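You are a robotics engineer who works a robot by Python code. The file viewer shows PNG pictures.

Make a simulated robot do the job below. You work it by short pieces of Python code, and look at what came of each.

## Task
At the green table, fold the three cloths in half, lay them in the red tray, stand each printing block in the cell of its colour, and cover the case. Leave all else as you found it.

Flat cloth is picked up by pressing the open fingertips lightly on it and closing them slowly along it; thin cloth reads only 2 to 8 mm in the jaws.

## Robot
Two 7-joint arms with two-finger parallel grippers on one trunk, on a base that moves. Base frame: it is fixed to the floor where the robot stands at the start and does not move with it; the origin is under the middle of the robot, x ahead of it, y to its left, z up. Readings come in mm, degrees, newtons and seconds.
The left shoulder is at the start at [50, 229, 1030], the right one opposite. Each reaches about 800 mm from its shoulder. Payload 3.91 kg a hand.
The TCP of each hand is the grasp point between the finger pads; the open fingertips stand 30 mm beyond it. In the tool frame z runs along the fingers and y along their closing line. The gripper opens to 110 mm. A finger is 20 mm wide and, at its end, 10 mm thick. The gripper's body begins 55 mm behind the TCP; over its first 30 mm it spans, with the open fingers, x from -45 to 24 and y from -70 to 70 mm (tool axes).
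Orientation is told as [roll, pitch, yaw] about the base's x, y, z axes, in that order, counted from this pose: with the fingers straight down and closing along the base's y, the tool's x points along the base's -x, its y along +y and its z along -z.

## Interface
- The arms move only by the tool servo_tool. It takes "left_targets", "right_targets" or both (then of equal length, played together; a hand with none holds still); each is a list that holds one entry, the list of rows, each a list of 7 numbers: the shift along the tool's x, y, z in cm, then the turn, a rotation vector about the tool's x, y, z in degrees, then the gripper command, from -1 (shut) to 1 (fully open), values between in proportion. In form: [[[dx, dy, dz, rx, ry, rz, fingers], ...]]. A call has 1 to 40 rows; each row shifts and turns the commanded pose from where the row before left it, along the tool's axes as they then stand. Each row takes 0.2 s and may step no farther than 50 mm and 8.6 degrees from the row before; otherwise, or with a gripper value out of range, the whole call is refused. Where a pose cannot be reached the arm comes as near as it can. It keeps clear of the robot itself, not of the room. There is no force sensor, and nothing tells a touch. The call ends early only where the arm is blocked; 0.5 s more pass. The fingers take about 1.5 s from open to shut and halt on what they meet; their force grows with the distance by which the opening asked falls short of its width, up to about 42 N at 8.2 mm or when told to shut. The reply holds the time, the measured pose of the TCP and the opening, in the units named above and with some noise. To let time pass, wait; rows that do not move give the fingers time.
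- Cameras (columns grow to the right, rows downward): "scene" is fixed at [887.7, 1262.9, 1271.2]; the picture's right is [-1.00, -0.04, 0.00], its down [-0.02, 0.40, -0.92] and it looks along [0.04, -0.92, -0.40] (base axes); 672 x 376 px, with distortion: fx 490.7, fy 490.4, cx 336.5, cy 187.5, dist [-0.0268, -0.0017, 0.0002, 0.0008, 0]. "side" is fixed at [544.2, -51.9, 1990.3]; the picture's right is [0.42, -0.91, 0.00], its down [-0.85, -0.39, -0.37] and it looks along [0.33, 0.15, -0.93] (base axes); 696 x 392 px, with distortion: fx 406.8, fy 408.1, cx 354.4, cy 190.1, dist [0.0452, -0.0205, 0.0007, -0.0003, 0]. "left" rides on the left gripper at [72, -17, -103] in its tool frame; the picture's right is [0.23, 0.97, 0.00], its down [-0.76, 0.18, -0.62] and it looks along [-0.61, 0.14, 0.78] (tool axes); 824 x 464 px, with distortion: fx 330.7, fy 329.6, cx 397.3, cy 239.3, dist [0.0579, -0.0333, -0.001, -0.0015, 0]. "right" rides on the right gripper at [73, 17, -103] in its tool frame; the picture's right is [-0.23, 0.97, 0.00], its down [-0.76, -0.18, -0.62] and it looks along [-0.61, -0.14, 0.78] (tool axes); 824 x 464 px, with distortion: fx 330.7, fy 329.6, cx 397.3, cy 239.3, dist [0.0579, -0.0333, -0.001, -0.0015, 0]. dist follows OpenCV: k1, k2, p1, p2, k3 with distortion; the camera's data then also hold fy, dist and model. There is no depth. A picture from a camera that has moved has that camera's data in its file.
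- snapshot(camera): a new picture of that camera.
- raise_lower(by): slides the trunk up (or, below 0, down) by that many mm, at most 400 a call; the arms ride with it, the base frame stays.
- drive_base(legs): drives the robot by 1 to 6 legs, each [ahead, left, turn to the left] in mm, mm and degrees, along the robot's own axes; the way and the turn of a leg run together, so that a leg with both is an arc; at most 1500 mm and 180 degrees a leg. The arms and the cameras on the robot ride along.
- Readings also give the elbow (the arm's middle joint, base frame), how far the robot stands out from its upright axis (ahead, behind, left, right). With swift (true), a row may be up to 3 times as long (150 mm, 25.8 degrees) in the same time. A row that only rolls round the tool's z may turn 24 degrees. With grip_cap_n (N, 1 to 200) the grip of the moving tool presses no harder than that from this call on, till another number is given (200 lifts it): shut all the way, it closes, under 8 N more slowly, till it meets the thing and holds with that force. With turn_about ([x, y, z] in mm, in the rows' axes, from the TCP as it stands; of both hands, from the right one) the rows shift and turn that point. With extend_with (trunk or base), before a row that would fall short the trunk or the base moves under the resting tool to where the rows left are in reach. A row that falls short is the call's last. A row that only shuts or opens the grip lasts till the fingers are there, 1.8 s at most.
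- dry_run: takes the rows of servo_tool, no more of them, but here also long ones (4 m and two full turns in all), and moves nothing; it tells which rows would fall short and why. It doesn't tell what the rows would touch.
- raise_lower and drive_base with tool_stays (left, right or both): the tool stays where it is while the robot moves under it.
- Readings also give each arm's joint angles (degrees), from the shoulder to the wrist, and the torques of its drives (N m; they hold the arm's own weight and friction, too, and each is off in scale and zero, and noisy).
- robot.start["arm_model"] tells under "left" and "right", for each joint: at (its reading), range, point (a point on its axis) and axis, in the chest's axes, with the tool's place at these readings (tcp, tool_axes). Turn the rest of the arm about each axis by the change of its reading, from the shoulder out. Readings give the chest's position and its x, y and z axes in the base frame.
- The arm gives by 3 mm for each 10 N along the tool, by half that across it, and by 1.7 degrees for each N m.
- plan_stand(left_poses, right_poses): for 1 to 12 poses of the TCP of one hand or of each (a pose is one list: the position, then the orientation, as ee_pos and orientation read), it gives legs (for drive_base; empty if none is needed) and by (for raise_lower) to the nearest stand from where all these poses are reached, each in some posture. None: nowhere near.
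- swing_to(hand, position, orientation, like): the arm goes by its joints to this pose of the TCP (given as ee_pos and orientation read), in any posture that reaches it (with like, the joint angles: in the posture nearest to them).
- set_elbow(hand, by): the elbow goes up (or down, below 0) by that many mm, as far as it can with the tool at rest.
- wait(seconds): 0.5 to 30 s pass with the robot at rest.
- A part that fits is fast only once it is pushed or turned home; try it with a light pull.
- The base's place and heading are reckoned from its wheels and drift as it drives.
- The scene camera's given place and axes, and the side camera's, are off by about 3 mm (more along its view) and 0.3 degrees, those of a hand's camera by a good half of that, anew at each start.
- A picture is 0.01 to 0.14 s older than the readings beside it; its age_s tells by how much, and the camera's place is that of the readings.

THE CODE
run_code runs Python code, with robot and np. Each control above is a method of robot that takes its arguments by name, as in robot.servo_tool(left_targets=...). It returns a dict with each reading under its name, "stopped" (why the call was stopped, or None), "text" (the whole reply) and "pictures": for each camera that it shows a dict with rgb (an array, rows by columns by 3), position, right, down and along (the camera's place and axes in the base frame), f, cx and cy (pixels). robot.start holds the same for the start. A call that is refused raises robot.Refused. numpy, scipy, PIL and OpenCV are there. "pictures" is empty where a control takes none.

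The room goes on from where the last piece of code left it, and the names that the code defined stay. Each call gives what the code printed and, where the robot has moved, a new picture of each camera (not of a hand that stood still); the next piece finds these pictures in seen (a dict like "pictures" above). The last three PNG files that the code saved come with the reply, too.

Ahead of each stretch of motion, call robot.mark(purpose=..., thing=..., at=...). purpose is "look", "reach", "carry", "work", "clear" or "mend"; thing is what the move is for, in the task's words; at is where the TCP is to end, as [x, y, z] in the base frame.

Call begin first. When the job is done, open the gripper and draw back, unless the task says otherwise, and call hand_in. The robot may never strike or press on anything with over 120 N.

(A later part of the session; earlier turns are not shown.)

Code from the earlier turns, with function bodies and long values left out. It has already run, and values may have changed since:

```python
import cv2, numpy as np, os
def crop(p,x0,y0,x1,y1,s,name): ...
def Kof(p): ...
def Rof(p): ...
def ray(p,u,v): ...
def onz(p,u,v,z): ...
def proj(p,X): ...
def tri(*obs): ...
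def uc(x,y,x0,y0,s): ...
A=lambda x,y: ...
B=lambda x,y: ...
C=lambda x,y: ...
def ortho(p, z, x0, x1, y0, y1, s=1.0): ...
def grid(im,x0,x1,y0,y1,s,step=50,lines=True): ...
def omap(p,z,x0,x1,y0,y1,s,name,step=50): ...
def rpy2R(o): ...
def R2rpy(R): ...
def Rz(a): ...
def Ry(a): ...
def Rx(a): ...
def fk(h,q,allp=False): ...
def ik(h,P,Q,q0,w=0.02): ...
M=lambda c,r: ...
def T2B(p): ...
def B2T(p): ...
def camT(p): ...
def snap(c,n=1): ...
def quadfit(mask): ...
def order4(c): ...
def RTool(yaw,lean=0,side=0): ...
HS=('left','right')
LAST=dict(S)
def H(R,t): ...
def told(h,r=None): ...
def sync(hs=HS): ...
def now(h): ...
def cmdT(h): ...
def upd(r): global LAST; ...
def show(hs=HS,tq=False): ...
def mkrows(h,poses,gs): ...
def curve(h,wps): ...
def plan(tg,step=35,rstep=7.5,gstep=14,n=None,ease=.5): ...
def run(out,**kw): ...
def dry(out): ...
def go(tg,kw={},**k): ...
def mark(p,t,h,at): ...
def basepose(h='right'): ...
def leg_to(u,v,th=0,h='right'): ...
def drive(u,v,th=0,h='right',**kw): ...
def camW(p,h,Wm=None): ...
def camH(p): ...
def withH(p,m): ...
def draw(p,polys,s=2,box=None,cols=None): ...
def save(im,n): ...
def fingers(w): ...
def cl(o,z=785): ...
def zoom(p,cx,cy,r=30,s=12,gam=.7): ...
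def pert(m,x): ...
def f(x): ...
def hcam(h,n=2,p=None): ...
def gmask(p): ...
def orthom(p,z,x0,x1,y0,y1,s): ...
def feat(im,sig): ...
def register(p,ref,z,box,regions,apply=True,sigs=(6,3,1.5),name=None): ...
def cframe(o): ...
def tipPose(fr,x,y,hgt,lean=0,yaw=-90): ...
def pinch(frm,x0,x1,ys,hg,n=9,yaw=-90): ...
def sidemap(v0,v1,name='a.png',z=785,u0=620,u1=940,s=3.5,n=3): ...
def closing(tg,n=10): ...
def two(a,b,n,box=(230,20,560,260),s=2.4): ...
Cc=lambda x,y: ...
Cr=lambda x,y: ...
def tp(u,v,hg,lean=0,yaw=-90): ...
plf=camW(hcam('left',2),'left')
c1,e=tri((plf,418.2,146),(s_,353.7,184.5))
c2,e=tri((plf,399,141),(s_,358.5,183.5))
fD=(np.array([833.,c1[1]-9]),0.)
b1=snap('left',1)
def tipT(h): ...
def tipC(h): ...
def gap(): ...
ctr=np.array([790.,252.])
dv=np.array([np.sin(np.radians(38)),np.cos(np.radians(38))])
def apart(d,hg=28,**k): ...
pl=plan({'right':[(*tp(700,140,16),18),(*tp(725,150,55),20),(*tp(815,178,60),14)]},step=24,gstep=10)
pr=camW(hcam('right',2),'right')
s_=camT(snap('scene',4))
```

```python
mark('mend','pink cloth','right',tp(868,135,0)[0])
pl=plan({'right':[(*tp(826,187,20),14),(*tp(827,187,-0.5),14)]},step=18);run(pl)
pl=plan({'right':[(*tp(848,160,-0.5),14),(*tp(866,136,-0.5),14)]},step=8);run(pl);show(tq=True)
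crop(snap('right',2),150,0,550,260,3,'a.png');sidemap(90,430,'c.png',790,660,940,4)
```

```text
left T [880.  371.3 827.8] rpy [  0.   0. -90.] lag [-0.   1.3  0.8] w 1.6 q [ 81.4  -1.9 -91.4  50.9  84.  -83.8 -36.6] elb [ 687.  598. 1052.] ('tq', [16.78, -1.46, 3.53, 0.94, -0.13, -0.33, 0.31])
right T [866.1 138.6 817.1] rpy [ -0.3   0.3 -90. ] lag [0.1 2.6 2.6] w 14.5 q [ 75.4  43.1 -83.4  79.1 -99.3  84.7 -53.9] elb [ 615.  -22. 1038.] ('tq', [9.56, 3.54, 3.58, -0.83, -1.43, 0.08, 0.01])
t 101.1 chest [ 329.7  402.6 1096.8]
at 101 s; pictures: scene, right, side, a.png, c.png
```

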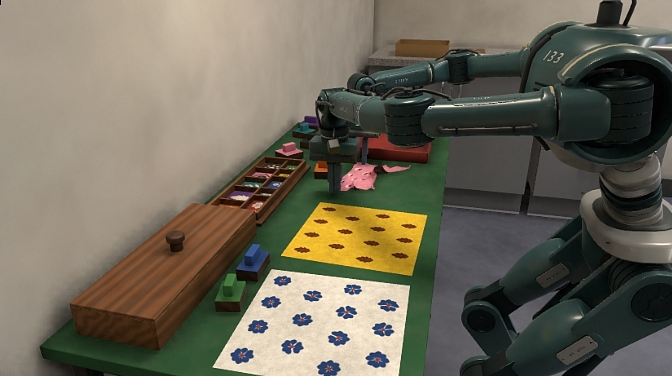

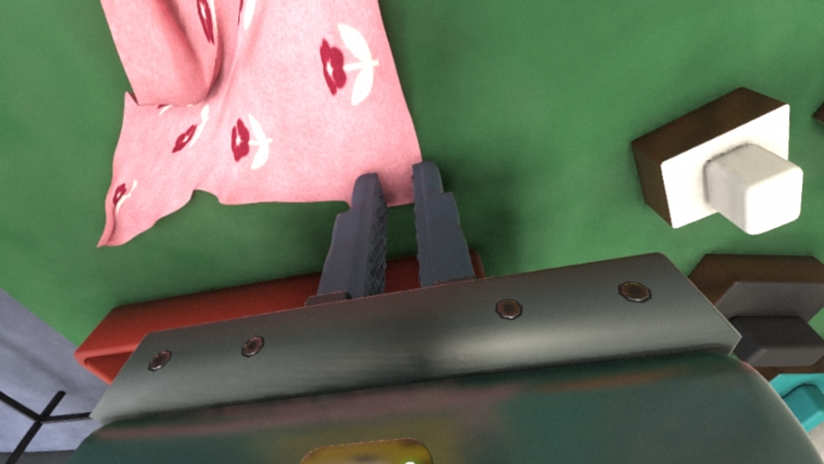

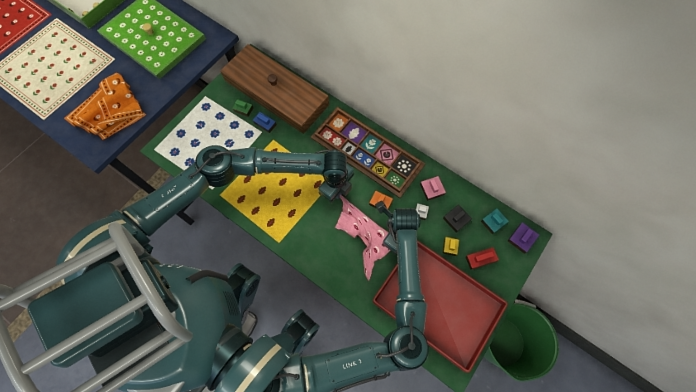

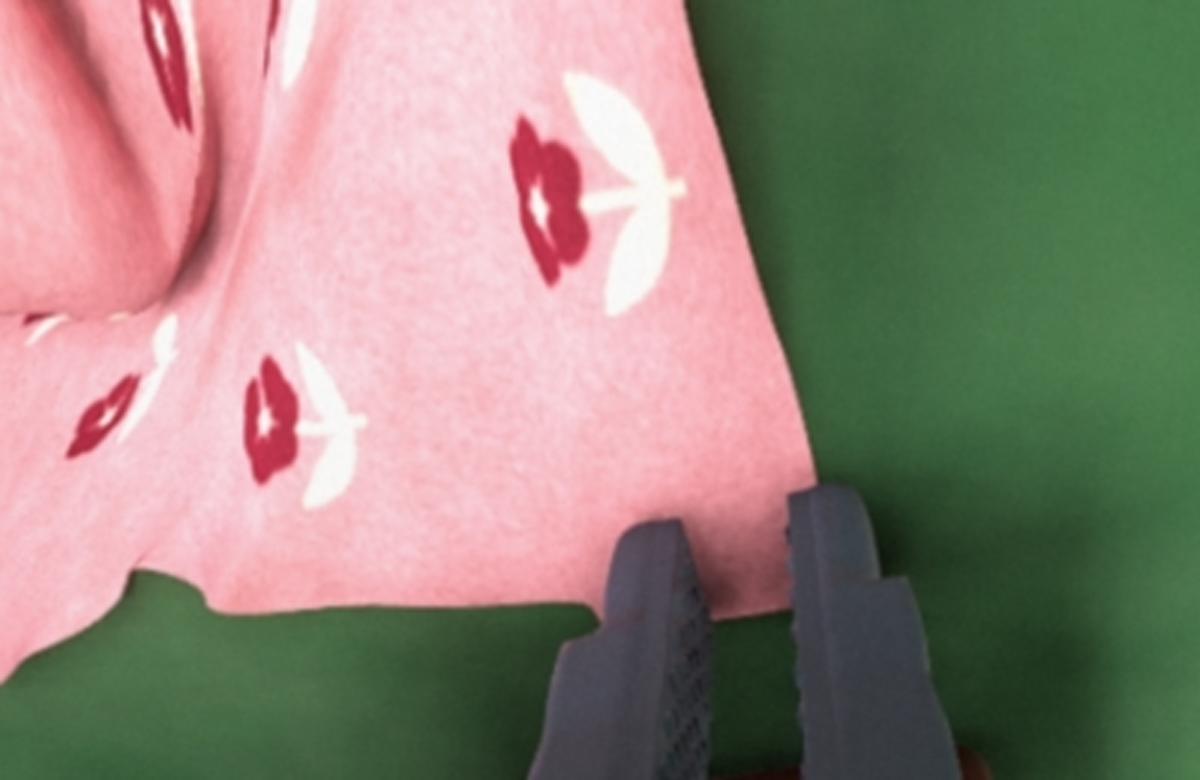

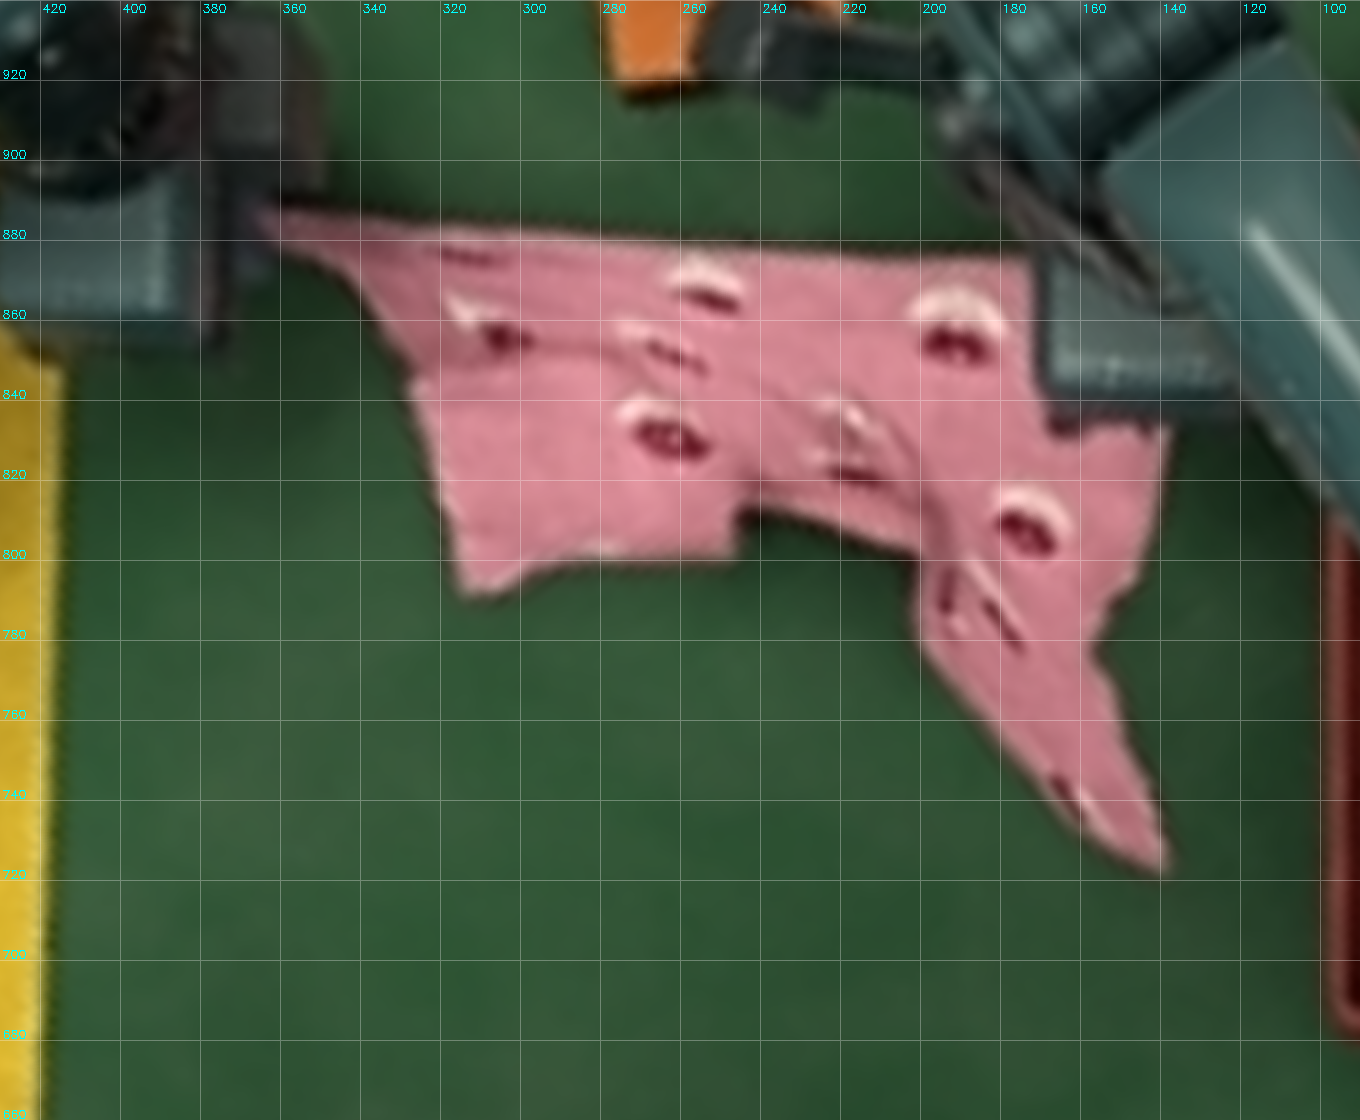

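```python
mark('mend','pink cloth','left',tp(690,352,0)[0])
pl=plan({'left':[(*tp(880,371,18),16),(*tp(862,352,42),16),(*tp(822,306,30),12),(*tp(818,303,0.8),12)]},step=20,gstep=9);dry(pl);run(pl)
l1=snap('left',1)
pl=plan({'left':[(*tp(760,326,0.8),12),(*tp(705,346,0.8),12)]},step=11);dry(pl);run(pl);show(tq=True)
two(l1,snap('left',1),'b.png',(200,20,600,280),2);crop(snap('right',2),100,0,550,260,3,'a.png');sidemap(90,430,'c.png',790,640,920,4)
```

```text
10 rows: every row is in reach
13 rows: every row is in reach
left T [705.3 346.7 817.1] rpy [  0.3  -0.3 -89.9] lag [0.3 0.7 1.3] w 11.7 q [ 80.5   6.7 -96.7  95.8  79.5 -83.    0.5] elb [ 687.  645. 1046.] ('tq', [11.89, -0.66, 4.75, 1.03, 0.27, -0.47, 0.31])
right T [866.3 138.1 817. ] rpy [ -0.3   0.3 -90. ] lag [0.3 2.1 2.5] w 14.3 q [ 75.3  43.  -83.4  79.  -99.4  84.6 -54. ] elb [ 615.  -22. 1039.] ('tq', [9.33, 3.39, 3.74, -0.57, -1.14, 0.07, 0.05])
t 107.4 chest [ 330.   402.6 1096.9]
at 108 s; pictures: scene, left, side, b.png, a.png, c.png
```

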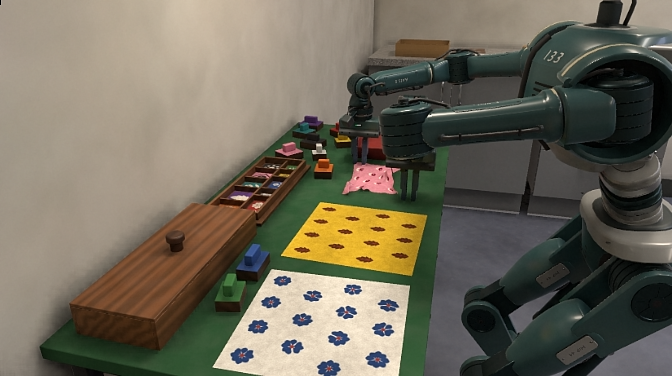

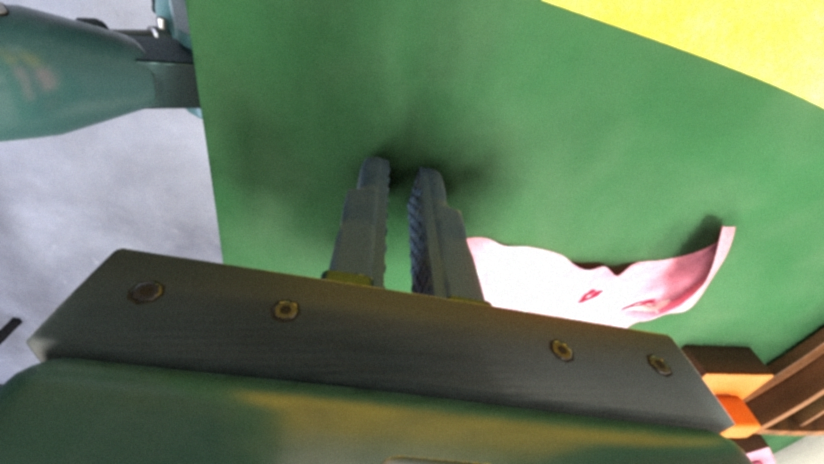

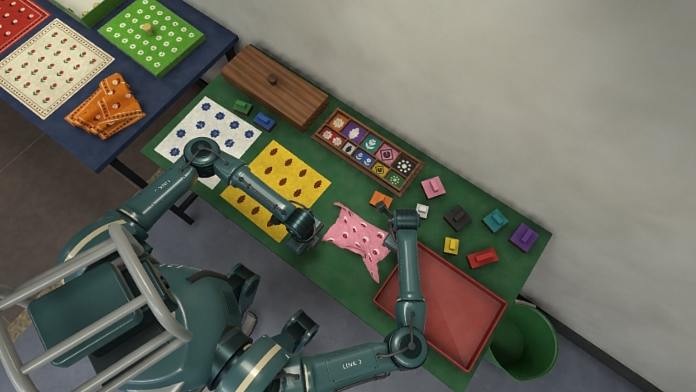

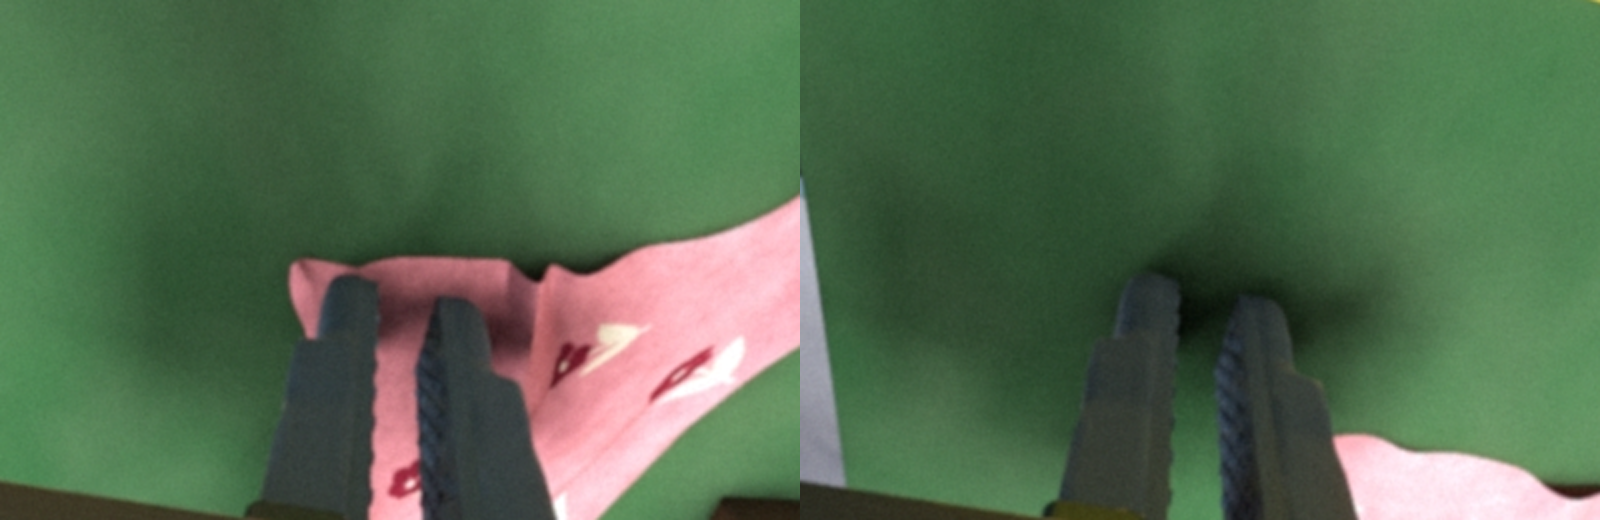

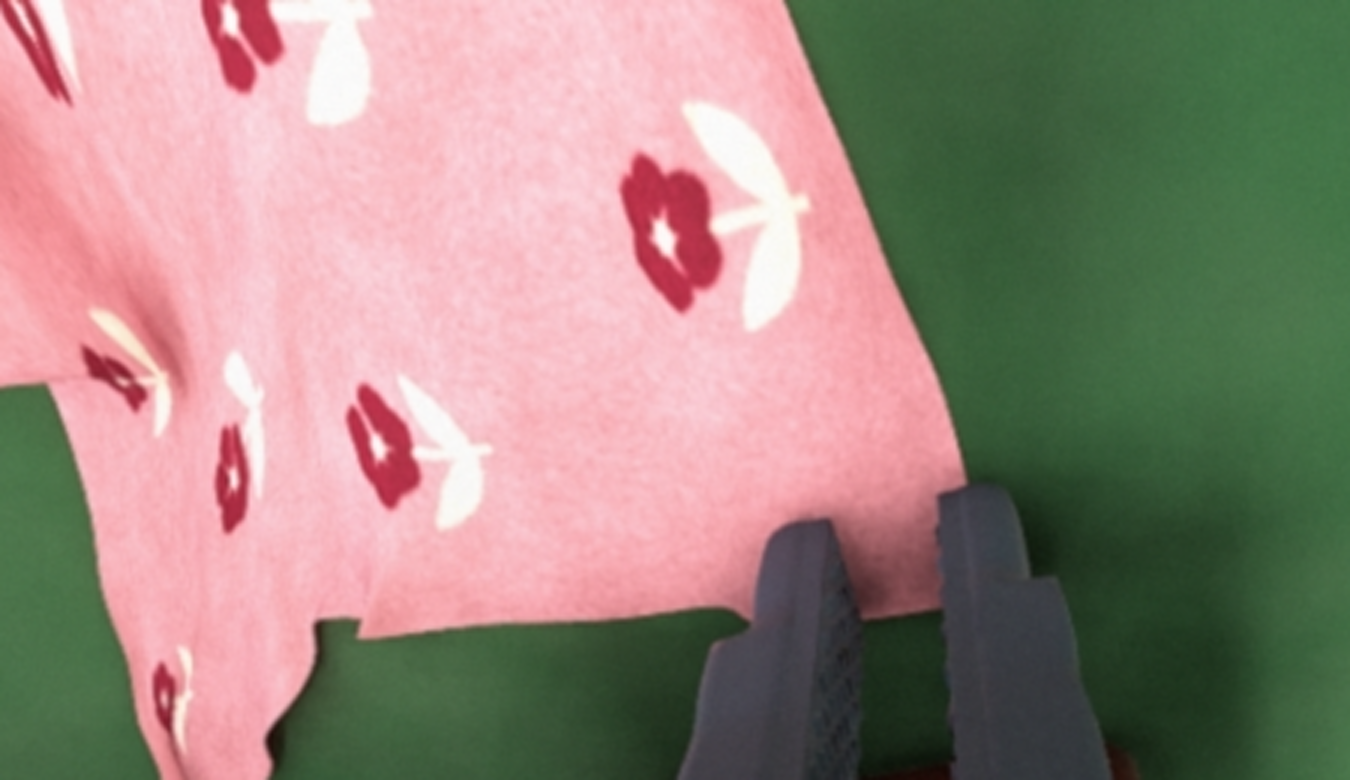

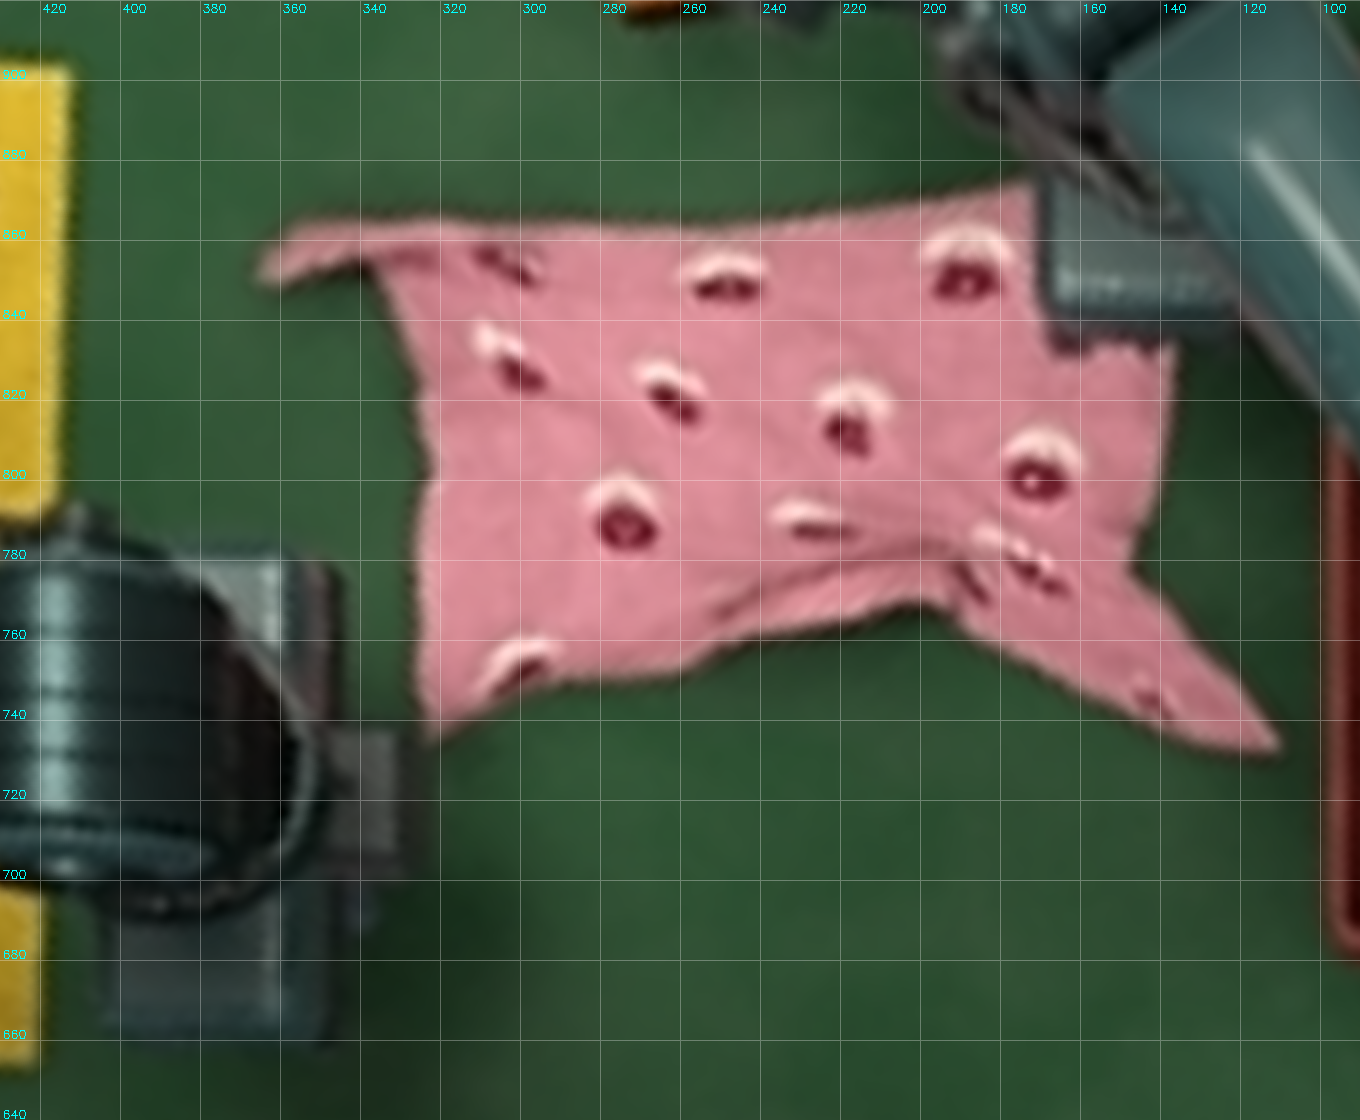

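```python
pl=plan({'left':[(*tp(712,343,22),12),(*tp(765,302,28),12),(*tp(768,300,-3.5),12)],'right':[(*tp(866,137,-0.5),14),(*tp(866,137,-2),14),(*tp(866,137,-4),14)]},step=18);dry(pl);run(pl);show(tq=True)
ims=[draw(snap('left',1),[],1.3,(200,20,600,280))]
for q in[(742,321),(720,339),(702,354)]:
    go({'left':[(*tp(*q,-3.5),12)]},n=4);show(tq=True);ims.append(draw(snap('left',1),[],1.3,(200,20,600,280)))
save(np.vstack([np.hstack(ims[:2]),np.hstack(ims[2:])]),'b.png');crop(snap('right',2),100,0,550,260,3,'a.png');sidemap(90,430,'c.png',790,640,920,4)
```

```text
8 rows: every row is in reach
left T [767.9 300.8 818.2] rpy [  0.3  -0.1 -89.9] lag [-0.1  0.8  6.7] w 11.5 q [ 80.9  -4.1 -95.6  72.2  82.7 -82.6 -12.4] elb [ 685.  587. 1048.] ('tq', [9.99, -1.63, 1.85, -0.3, -0.5, 0.59, 0.29])
right T [866.2 138.4 816.9] rpy [ -0.1   0.  -90. ] lag [0.2 1.4 5.9] w 14.5 q [ 75.3  42.9 -83.5  78.7 -99.6  84.6 -54. ] elb [ 616.  -22. 1038.] ('tq', [7.16, 0.69, 2.64, 0.12, -0.33, -0.27, 0.04])
t 109.8 chest [ 328.5  402.9 1097. ]
left T [746.  318.5 818.1] rpy [  0.9  -0.9 -89.9] lag [ 4.  -2.5  6.6] w 10.8 q [ 80.8   1.  -95.8  82.7  80.9 -82.   -7. ] elb [ 687.  614. 1046.] ('tq', [7.47, -0.56, -0.05, 1.65, 1.07, -1.66, 0.23])
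right T [866.3 138.3 816.9] rpy [ -0.1   0.1 -90. ] lag [0.3 1.3 5.9] w 14.5 q [ 75.3  43.  -83.4  79.  -99.6  84.6 -53.9] elb [ 615.  -22. 1038.] ('tq', [6.94, 1.55, 2.22, -0.54, -0.77, -0.5, 0.04])
t 110.9 chest [ 329.   402.5 1096.7]
left T [722.9 337.2 818.3] rpy [  0.7  -0.6 -89.9] lag [ 2.9 -1.8  6.8] w 11.0 q [ 80.7   4.9 -96.3  90.8  80.  -82.6  -2.6] elb [ 688.  636. 1047.] ('tq', [7.87, -0.59, 0.56, 2.44, 1.15, -1.5, 0.27])
right T [866.3 138.3 816.9] rpy [ -0.1   0.1 -90. ] lag [0.3 1.3 5.9] w 14.5 q [ 75.3  43.  -83.4  79.  -99.6  84.6 -53.9] elb [ 615.  -22. 1038.] ('tq', [6.92, 1.53, 2.53, -0.22, -0.82, -0.51, 0.06])
t 112.2 chest [ 329.   402.4 1096.6]
left T [705.6 352.1 818.3] rpy [  0.7  -0.6 -89.8] lag [ 3.6 -1.9  6.8] w 10.8 q [ 80.6   8.  -96.6  97.   79.1 -82.8   0.7] elb [ 687.  651. 1046.] ('tq', [7.6, -1.62, 0.17, 2.78, 1.18, -1.26, 0.27])
right T [866.3 138.3 816.9] rpy [ -0.1   0.2 -90. ] lag [0.3 1.3 5.9] w 14.5 q [ 75.3  43.  -83.4  79.  -99.6  84.6 -53.9] elb [ 615.  -22. 1038.] ('tq', [6.92, 1.57, 2.39, -0.31, -0.84, -0.47, 0.06])
t 113.6 chest [ 329.   402.3 1096.7]
at 114 s; pictures: scene, left, side, b.png, a.png, c.png
```

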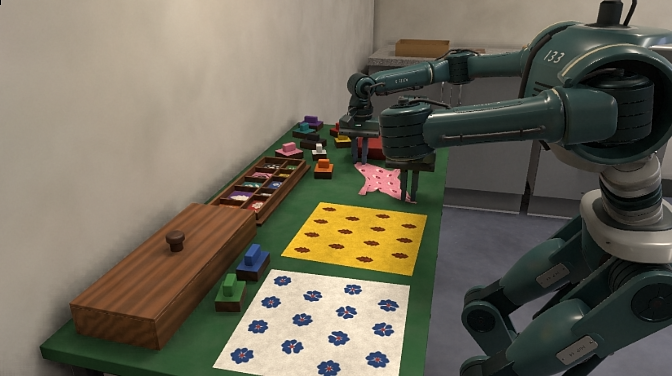

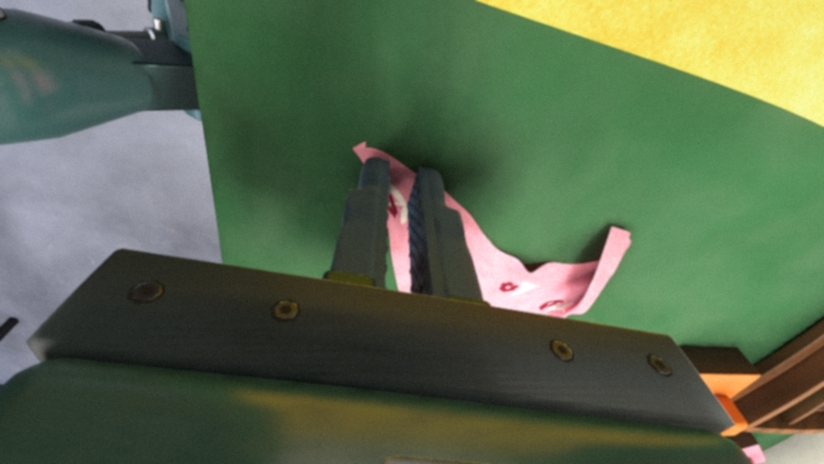

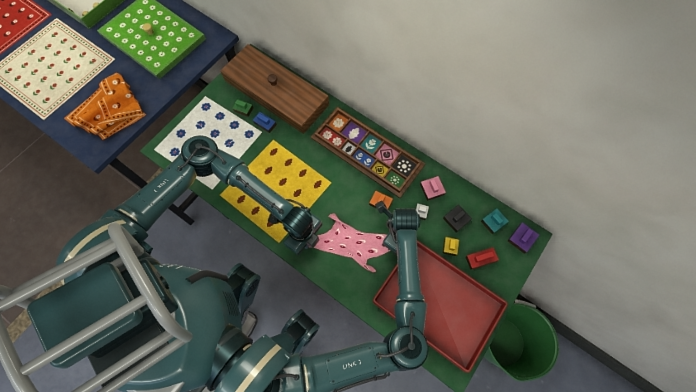

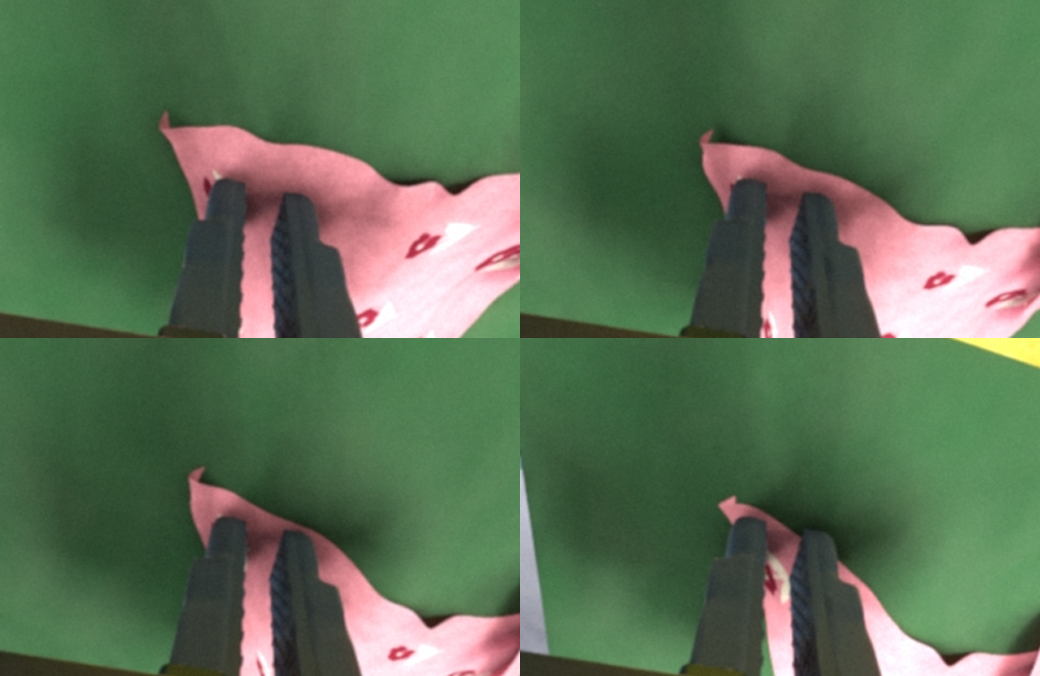

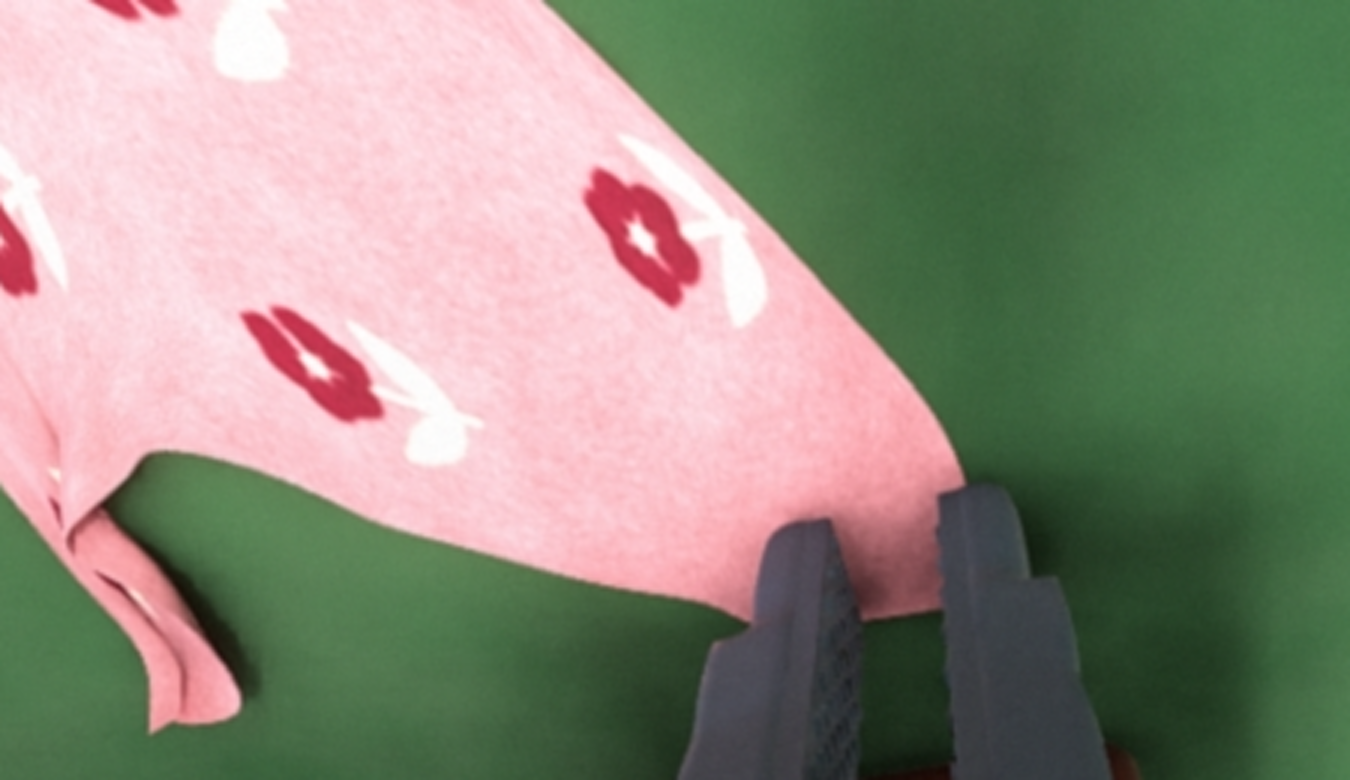

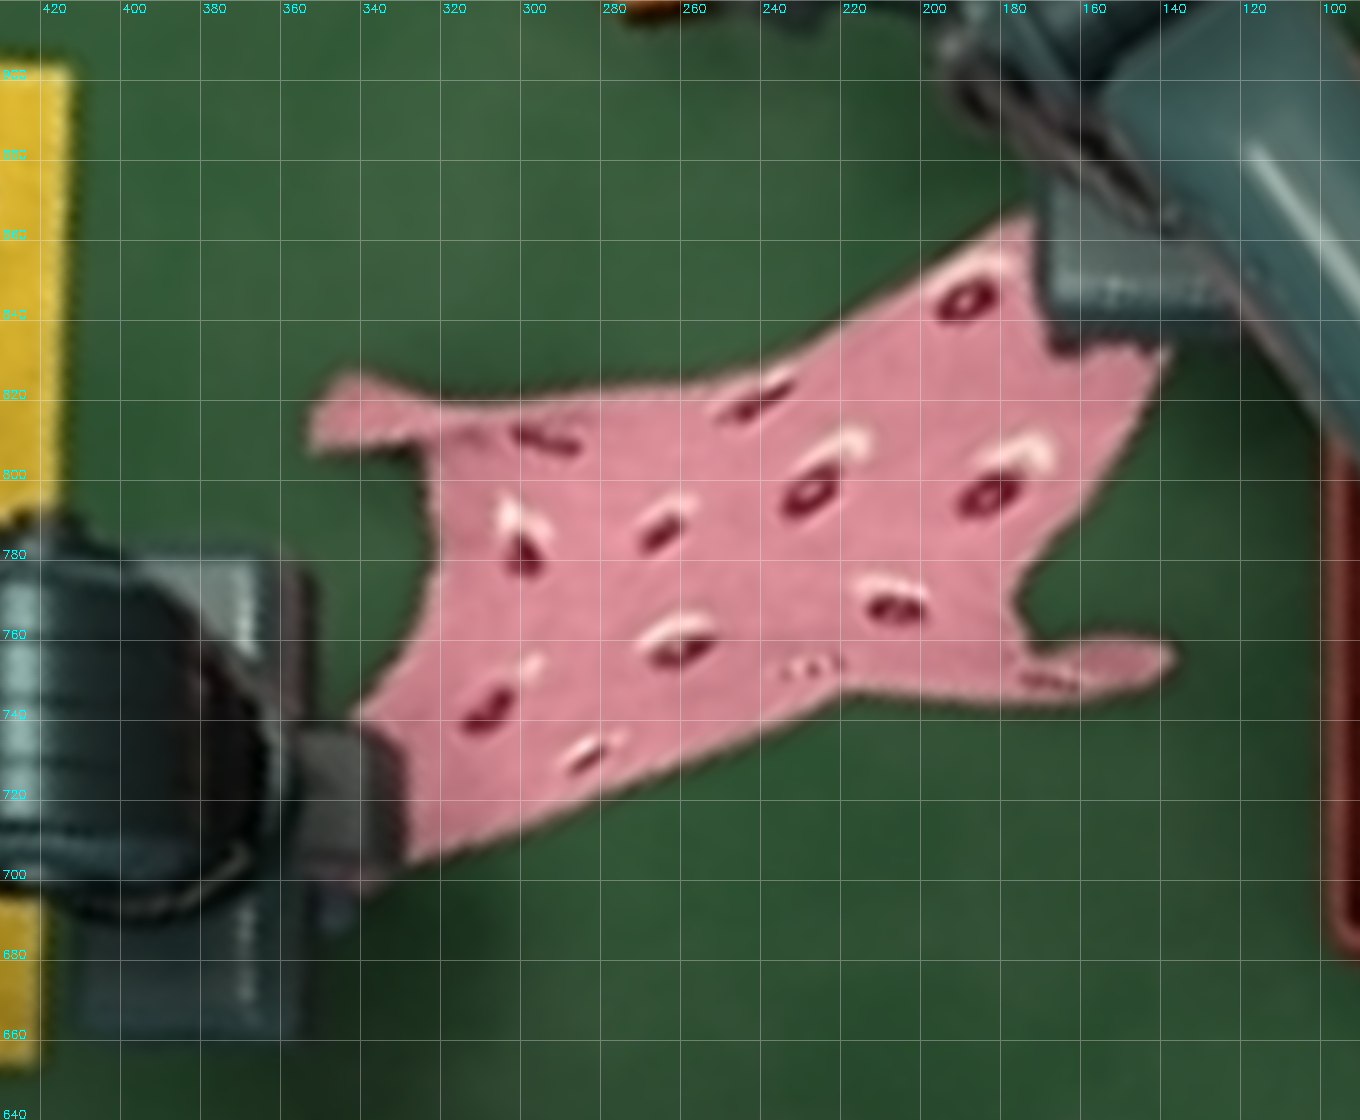

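```python
mark('mend','pink cloth','left',tp(775,305,0)[0])
pl=plan({'left':[(*tp(705,353,22),12),(*tp(765,325,55),55)],'right':[(*tp(866,138,22),14),(*tp(820,150,55),55)]},step=20);dry(pl);run(pl);show()
plf=camW(hcam('left',2),'left');pr=camW(hcam('right',2),'right')
def both(z,box,s,name,ps=None):
    ps=ps or [camW(hcam(h,2),h) for h in HS];base=ortho(camT(snap('side',3)),z,*box,s)
    for p in ps:
        I,m=orthom(p,z,*box,s);base[m]=I[m]
    save(grid(base,*box,s,20),name)
both(788,(660,920,100,400),4.5,'a.png',[plf,pr]);crop(snap('scene',4),330,145,440,215,12,'c.png')
```

```text
6 rows: every row is in reach
left T [765.8 325.4 870.8] rpy [ -0.1   0.2 -89.9] lag [0.8 0.4 0.8] w 54.5 q [ 85.9   1.3 -91.8  80.2  86.4 -87.6 -10.6] elb [ 691.  616. 1076.] 
right T [820.7 149.7 870.4] rpy [  0.   -0.1 -90. ] lag [ 0.7 -0.3  0.4] w 55.2 q [ 78.9  49.5 -81.2  95.  -97.1  91.  -44.9] elb [ 595.  -49. 1058.] 
t 115.3 chest [ 330.5  402.3 1096.4]
at 115 s; pictures: scene, right, left, side, a.png, c.png
```

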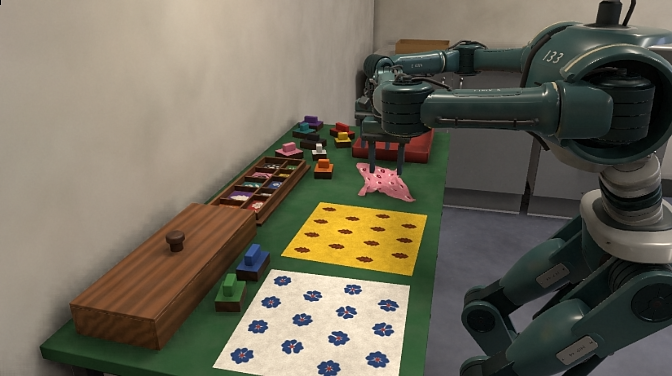

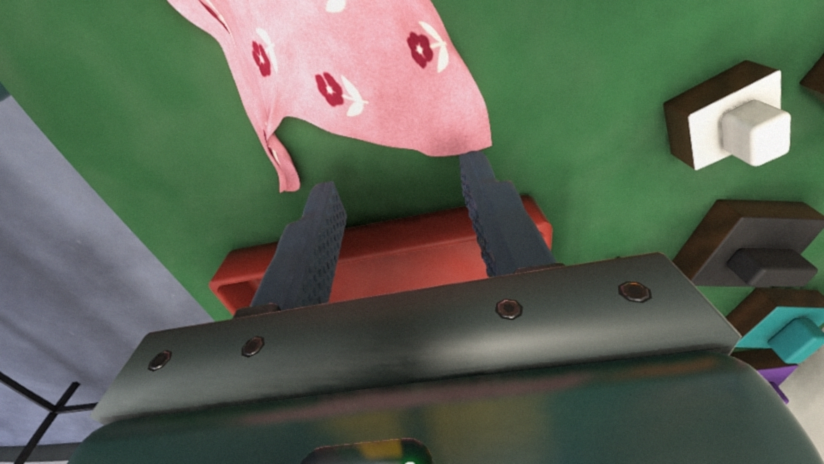

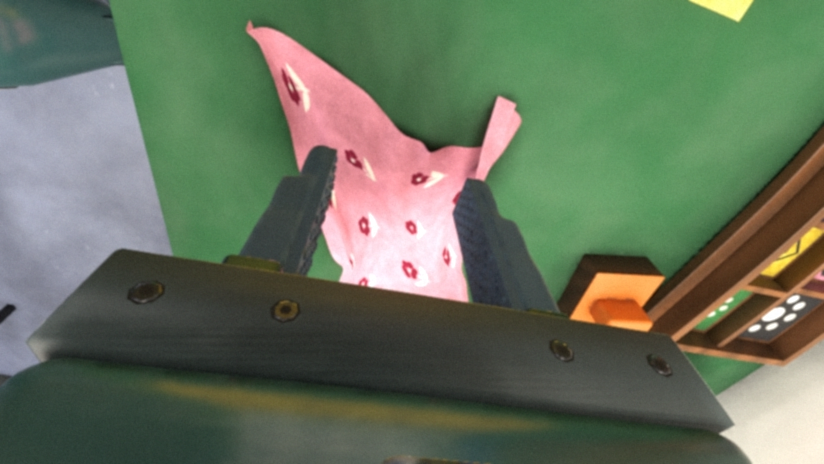

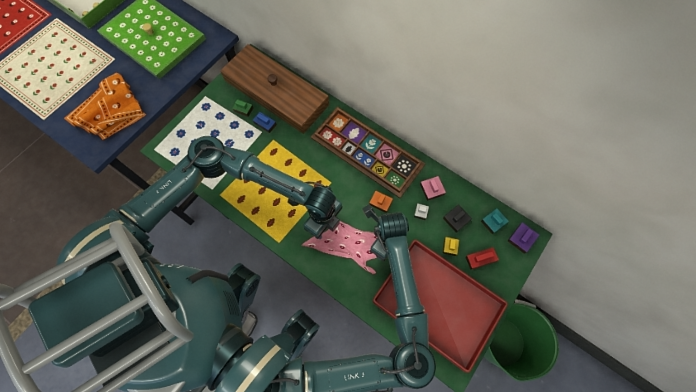

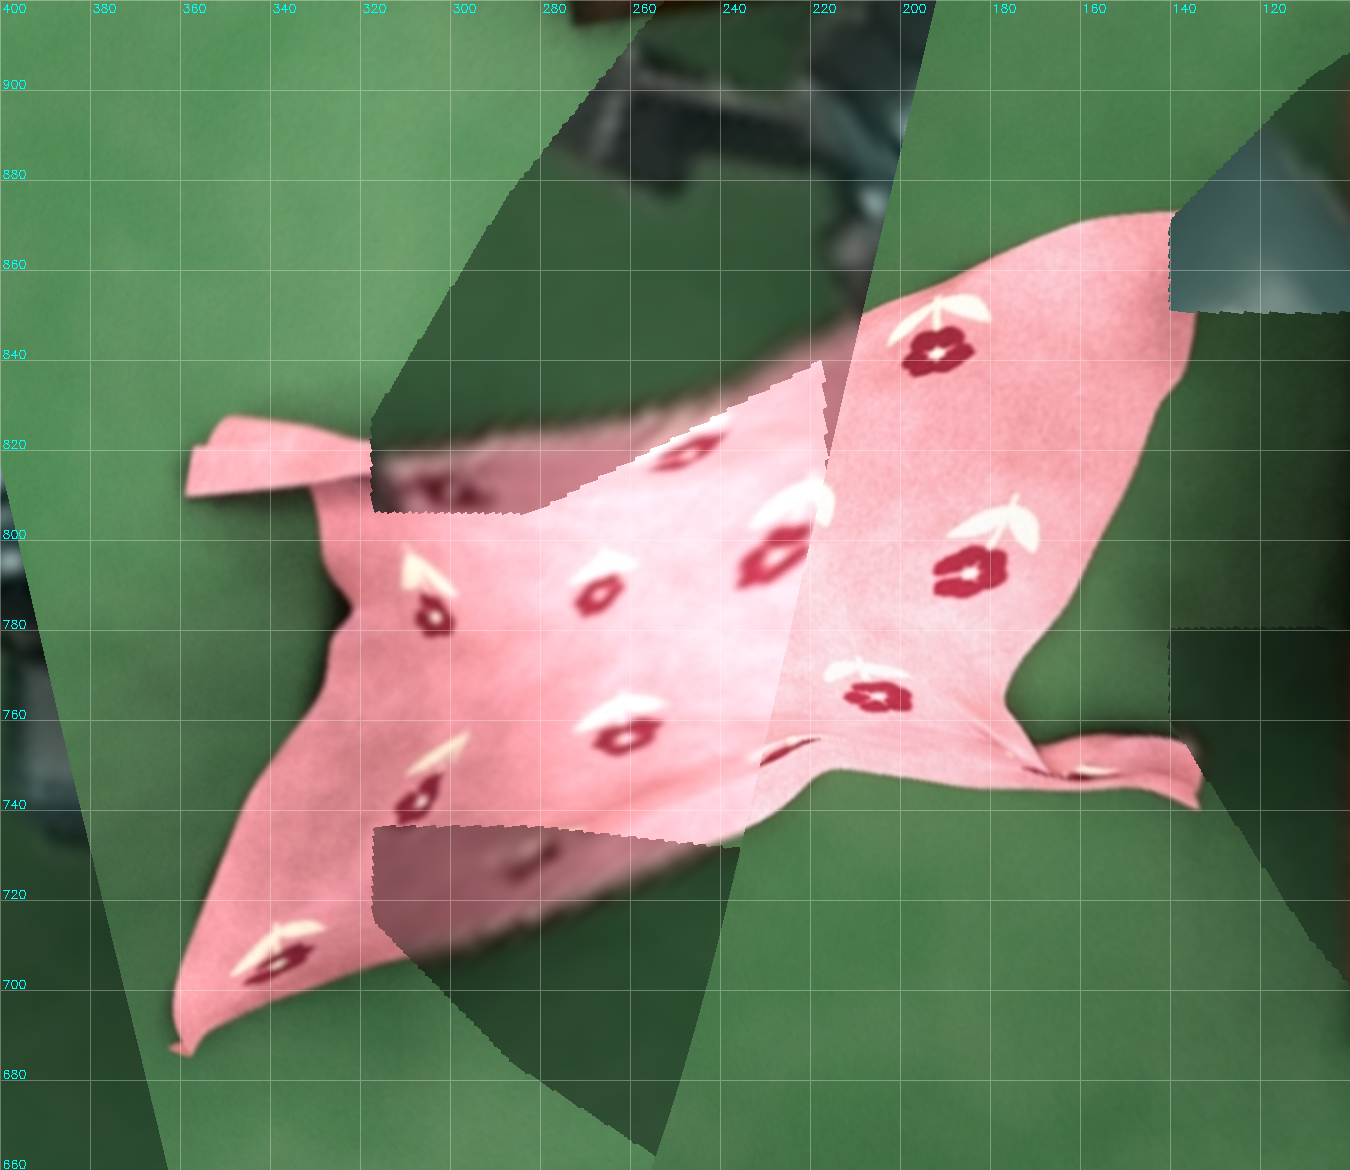

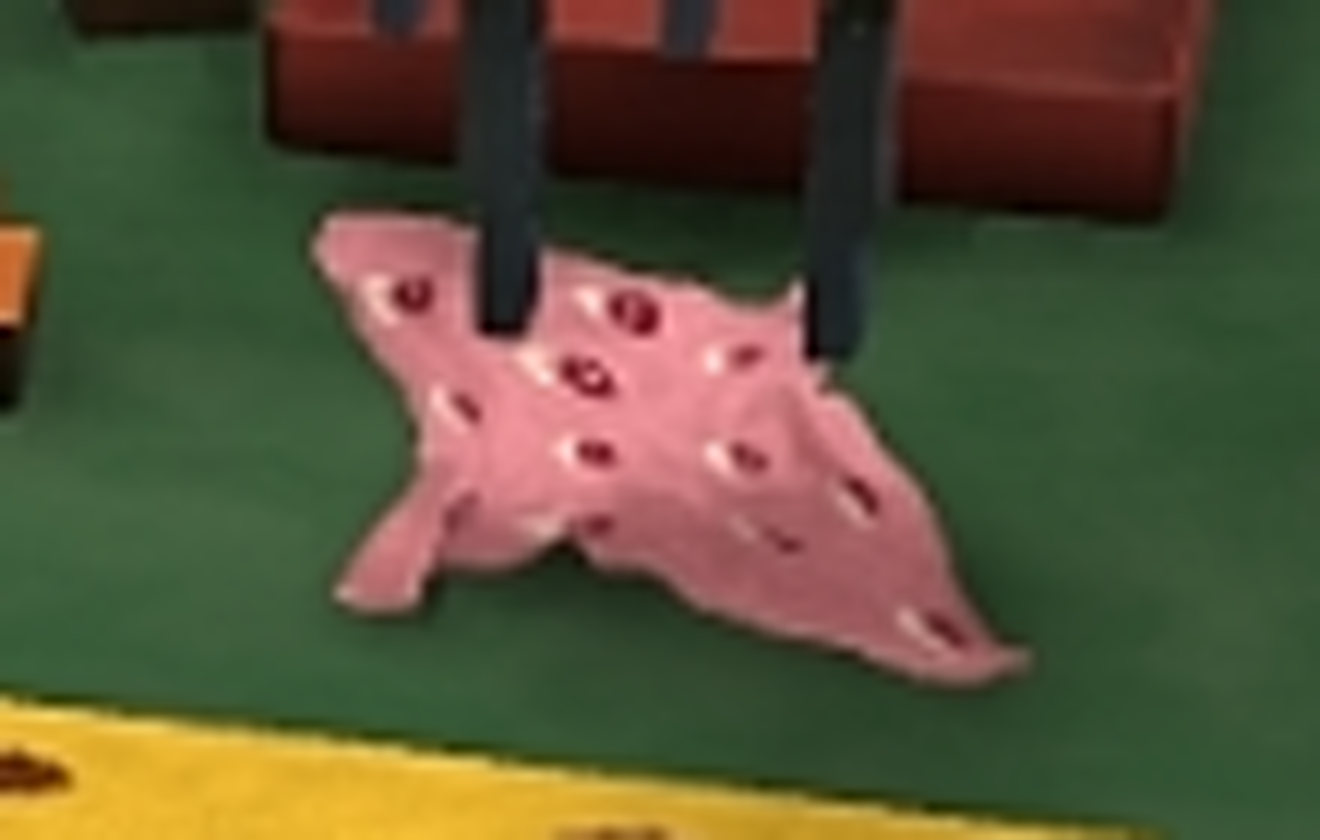

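```python
mark('mend','pink cloth','left',tp(778,265,0)[0])
pl=plan({'left':[(*tp(777,272,40),58),(*tp(777,268,15),58),(*tp(777,268,-2.5),58)],'right':[(*tp(810,112,62),55),(*tp(808,105,66),55),(*tp(808,105,66),55)]},step=20);dry(pl);run(pl);show(tq=True)
l1=camW(hcam('left',2),'left');sA=camT(snap('scene',3))
go({'left':[(*tp(777,268.5,-2.5),110)]},n=8,ease=0);show(tq=True)
l2=camW(hcam('left',2),'left');sB=camT(snap('scene',3))
two(l1,l2,'b.png',(100,0,700,280),1.35);save(np.hstack([draw(s,[],8,(340,150,440,215)) for s in(sA,sB)]),'c.png');both(788,(660,920,100,400),4.5,'a.png')
```

```text
6 rows: every row is in reach
left T [777.8 268.8 818.2] rpy [  0.4   0.1 -89.8] lag [0.8 0.8 5.7] w 57.5 q [ 81.3 -11.2 -95.7  62.   83.9 -82.5 -15.6] elb [ 677.  549. 1049.] ('tq', [9.52, -1.9, 1.69, 0.28, -0.04, 0.47, 0.22])
right T [808.3 104.8 879.6] rpy [ -0.1   0.  -90. ] lag [ 0.3 -0.2 -1.4] w 55.2 q [ 79.1  56.5 -80.   97.  -95.7  91.7 -49.9] elb [ 567.  -73. 1063.] ('tq', [9.67, 0.79, 5.67, 0.1, 0.05, 0.2, -0.02])
t 117.6 chest [ 329.3  402.7 1094.7]
left T [775.1 267.5 818.4] rpy [  0.5  -0.2 -90. ] lag [-1.9 -1.   5.9] w 108.8 q [ 81.2 -11.  -95.7  62.8  83.7 -82.3 -15.1] elb [ 678.  550. 1048.] ('tq', [10.39, 1.15, 1.14, -0.73, -0.78, -0.02, 0.27])
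right T [808.4 104.5 880.4] rpy [  0.   0. -90.] lag [ 0.4 -0.5 -0.6] w 55.2 q [ 79.2  56.4 -80.   96.9 -95.7  91.8 -50. ] elb [ 567.  -73. 1063.] ('tq', [9.24, 1.66, 5.5, 0.2, -0.01, 0.11, 0.07])
t 121.0 chest [ 329.2  402.4 1094.7]
at 121 s; pictures: scene, right, left, side, b.png, c.png, a.png
```

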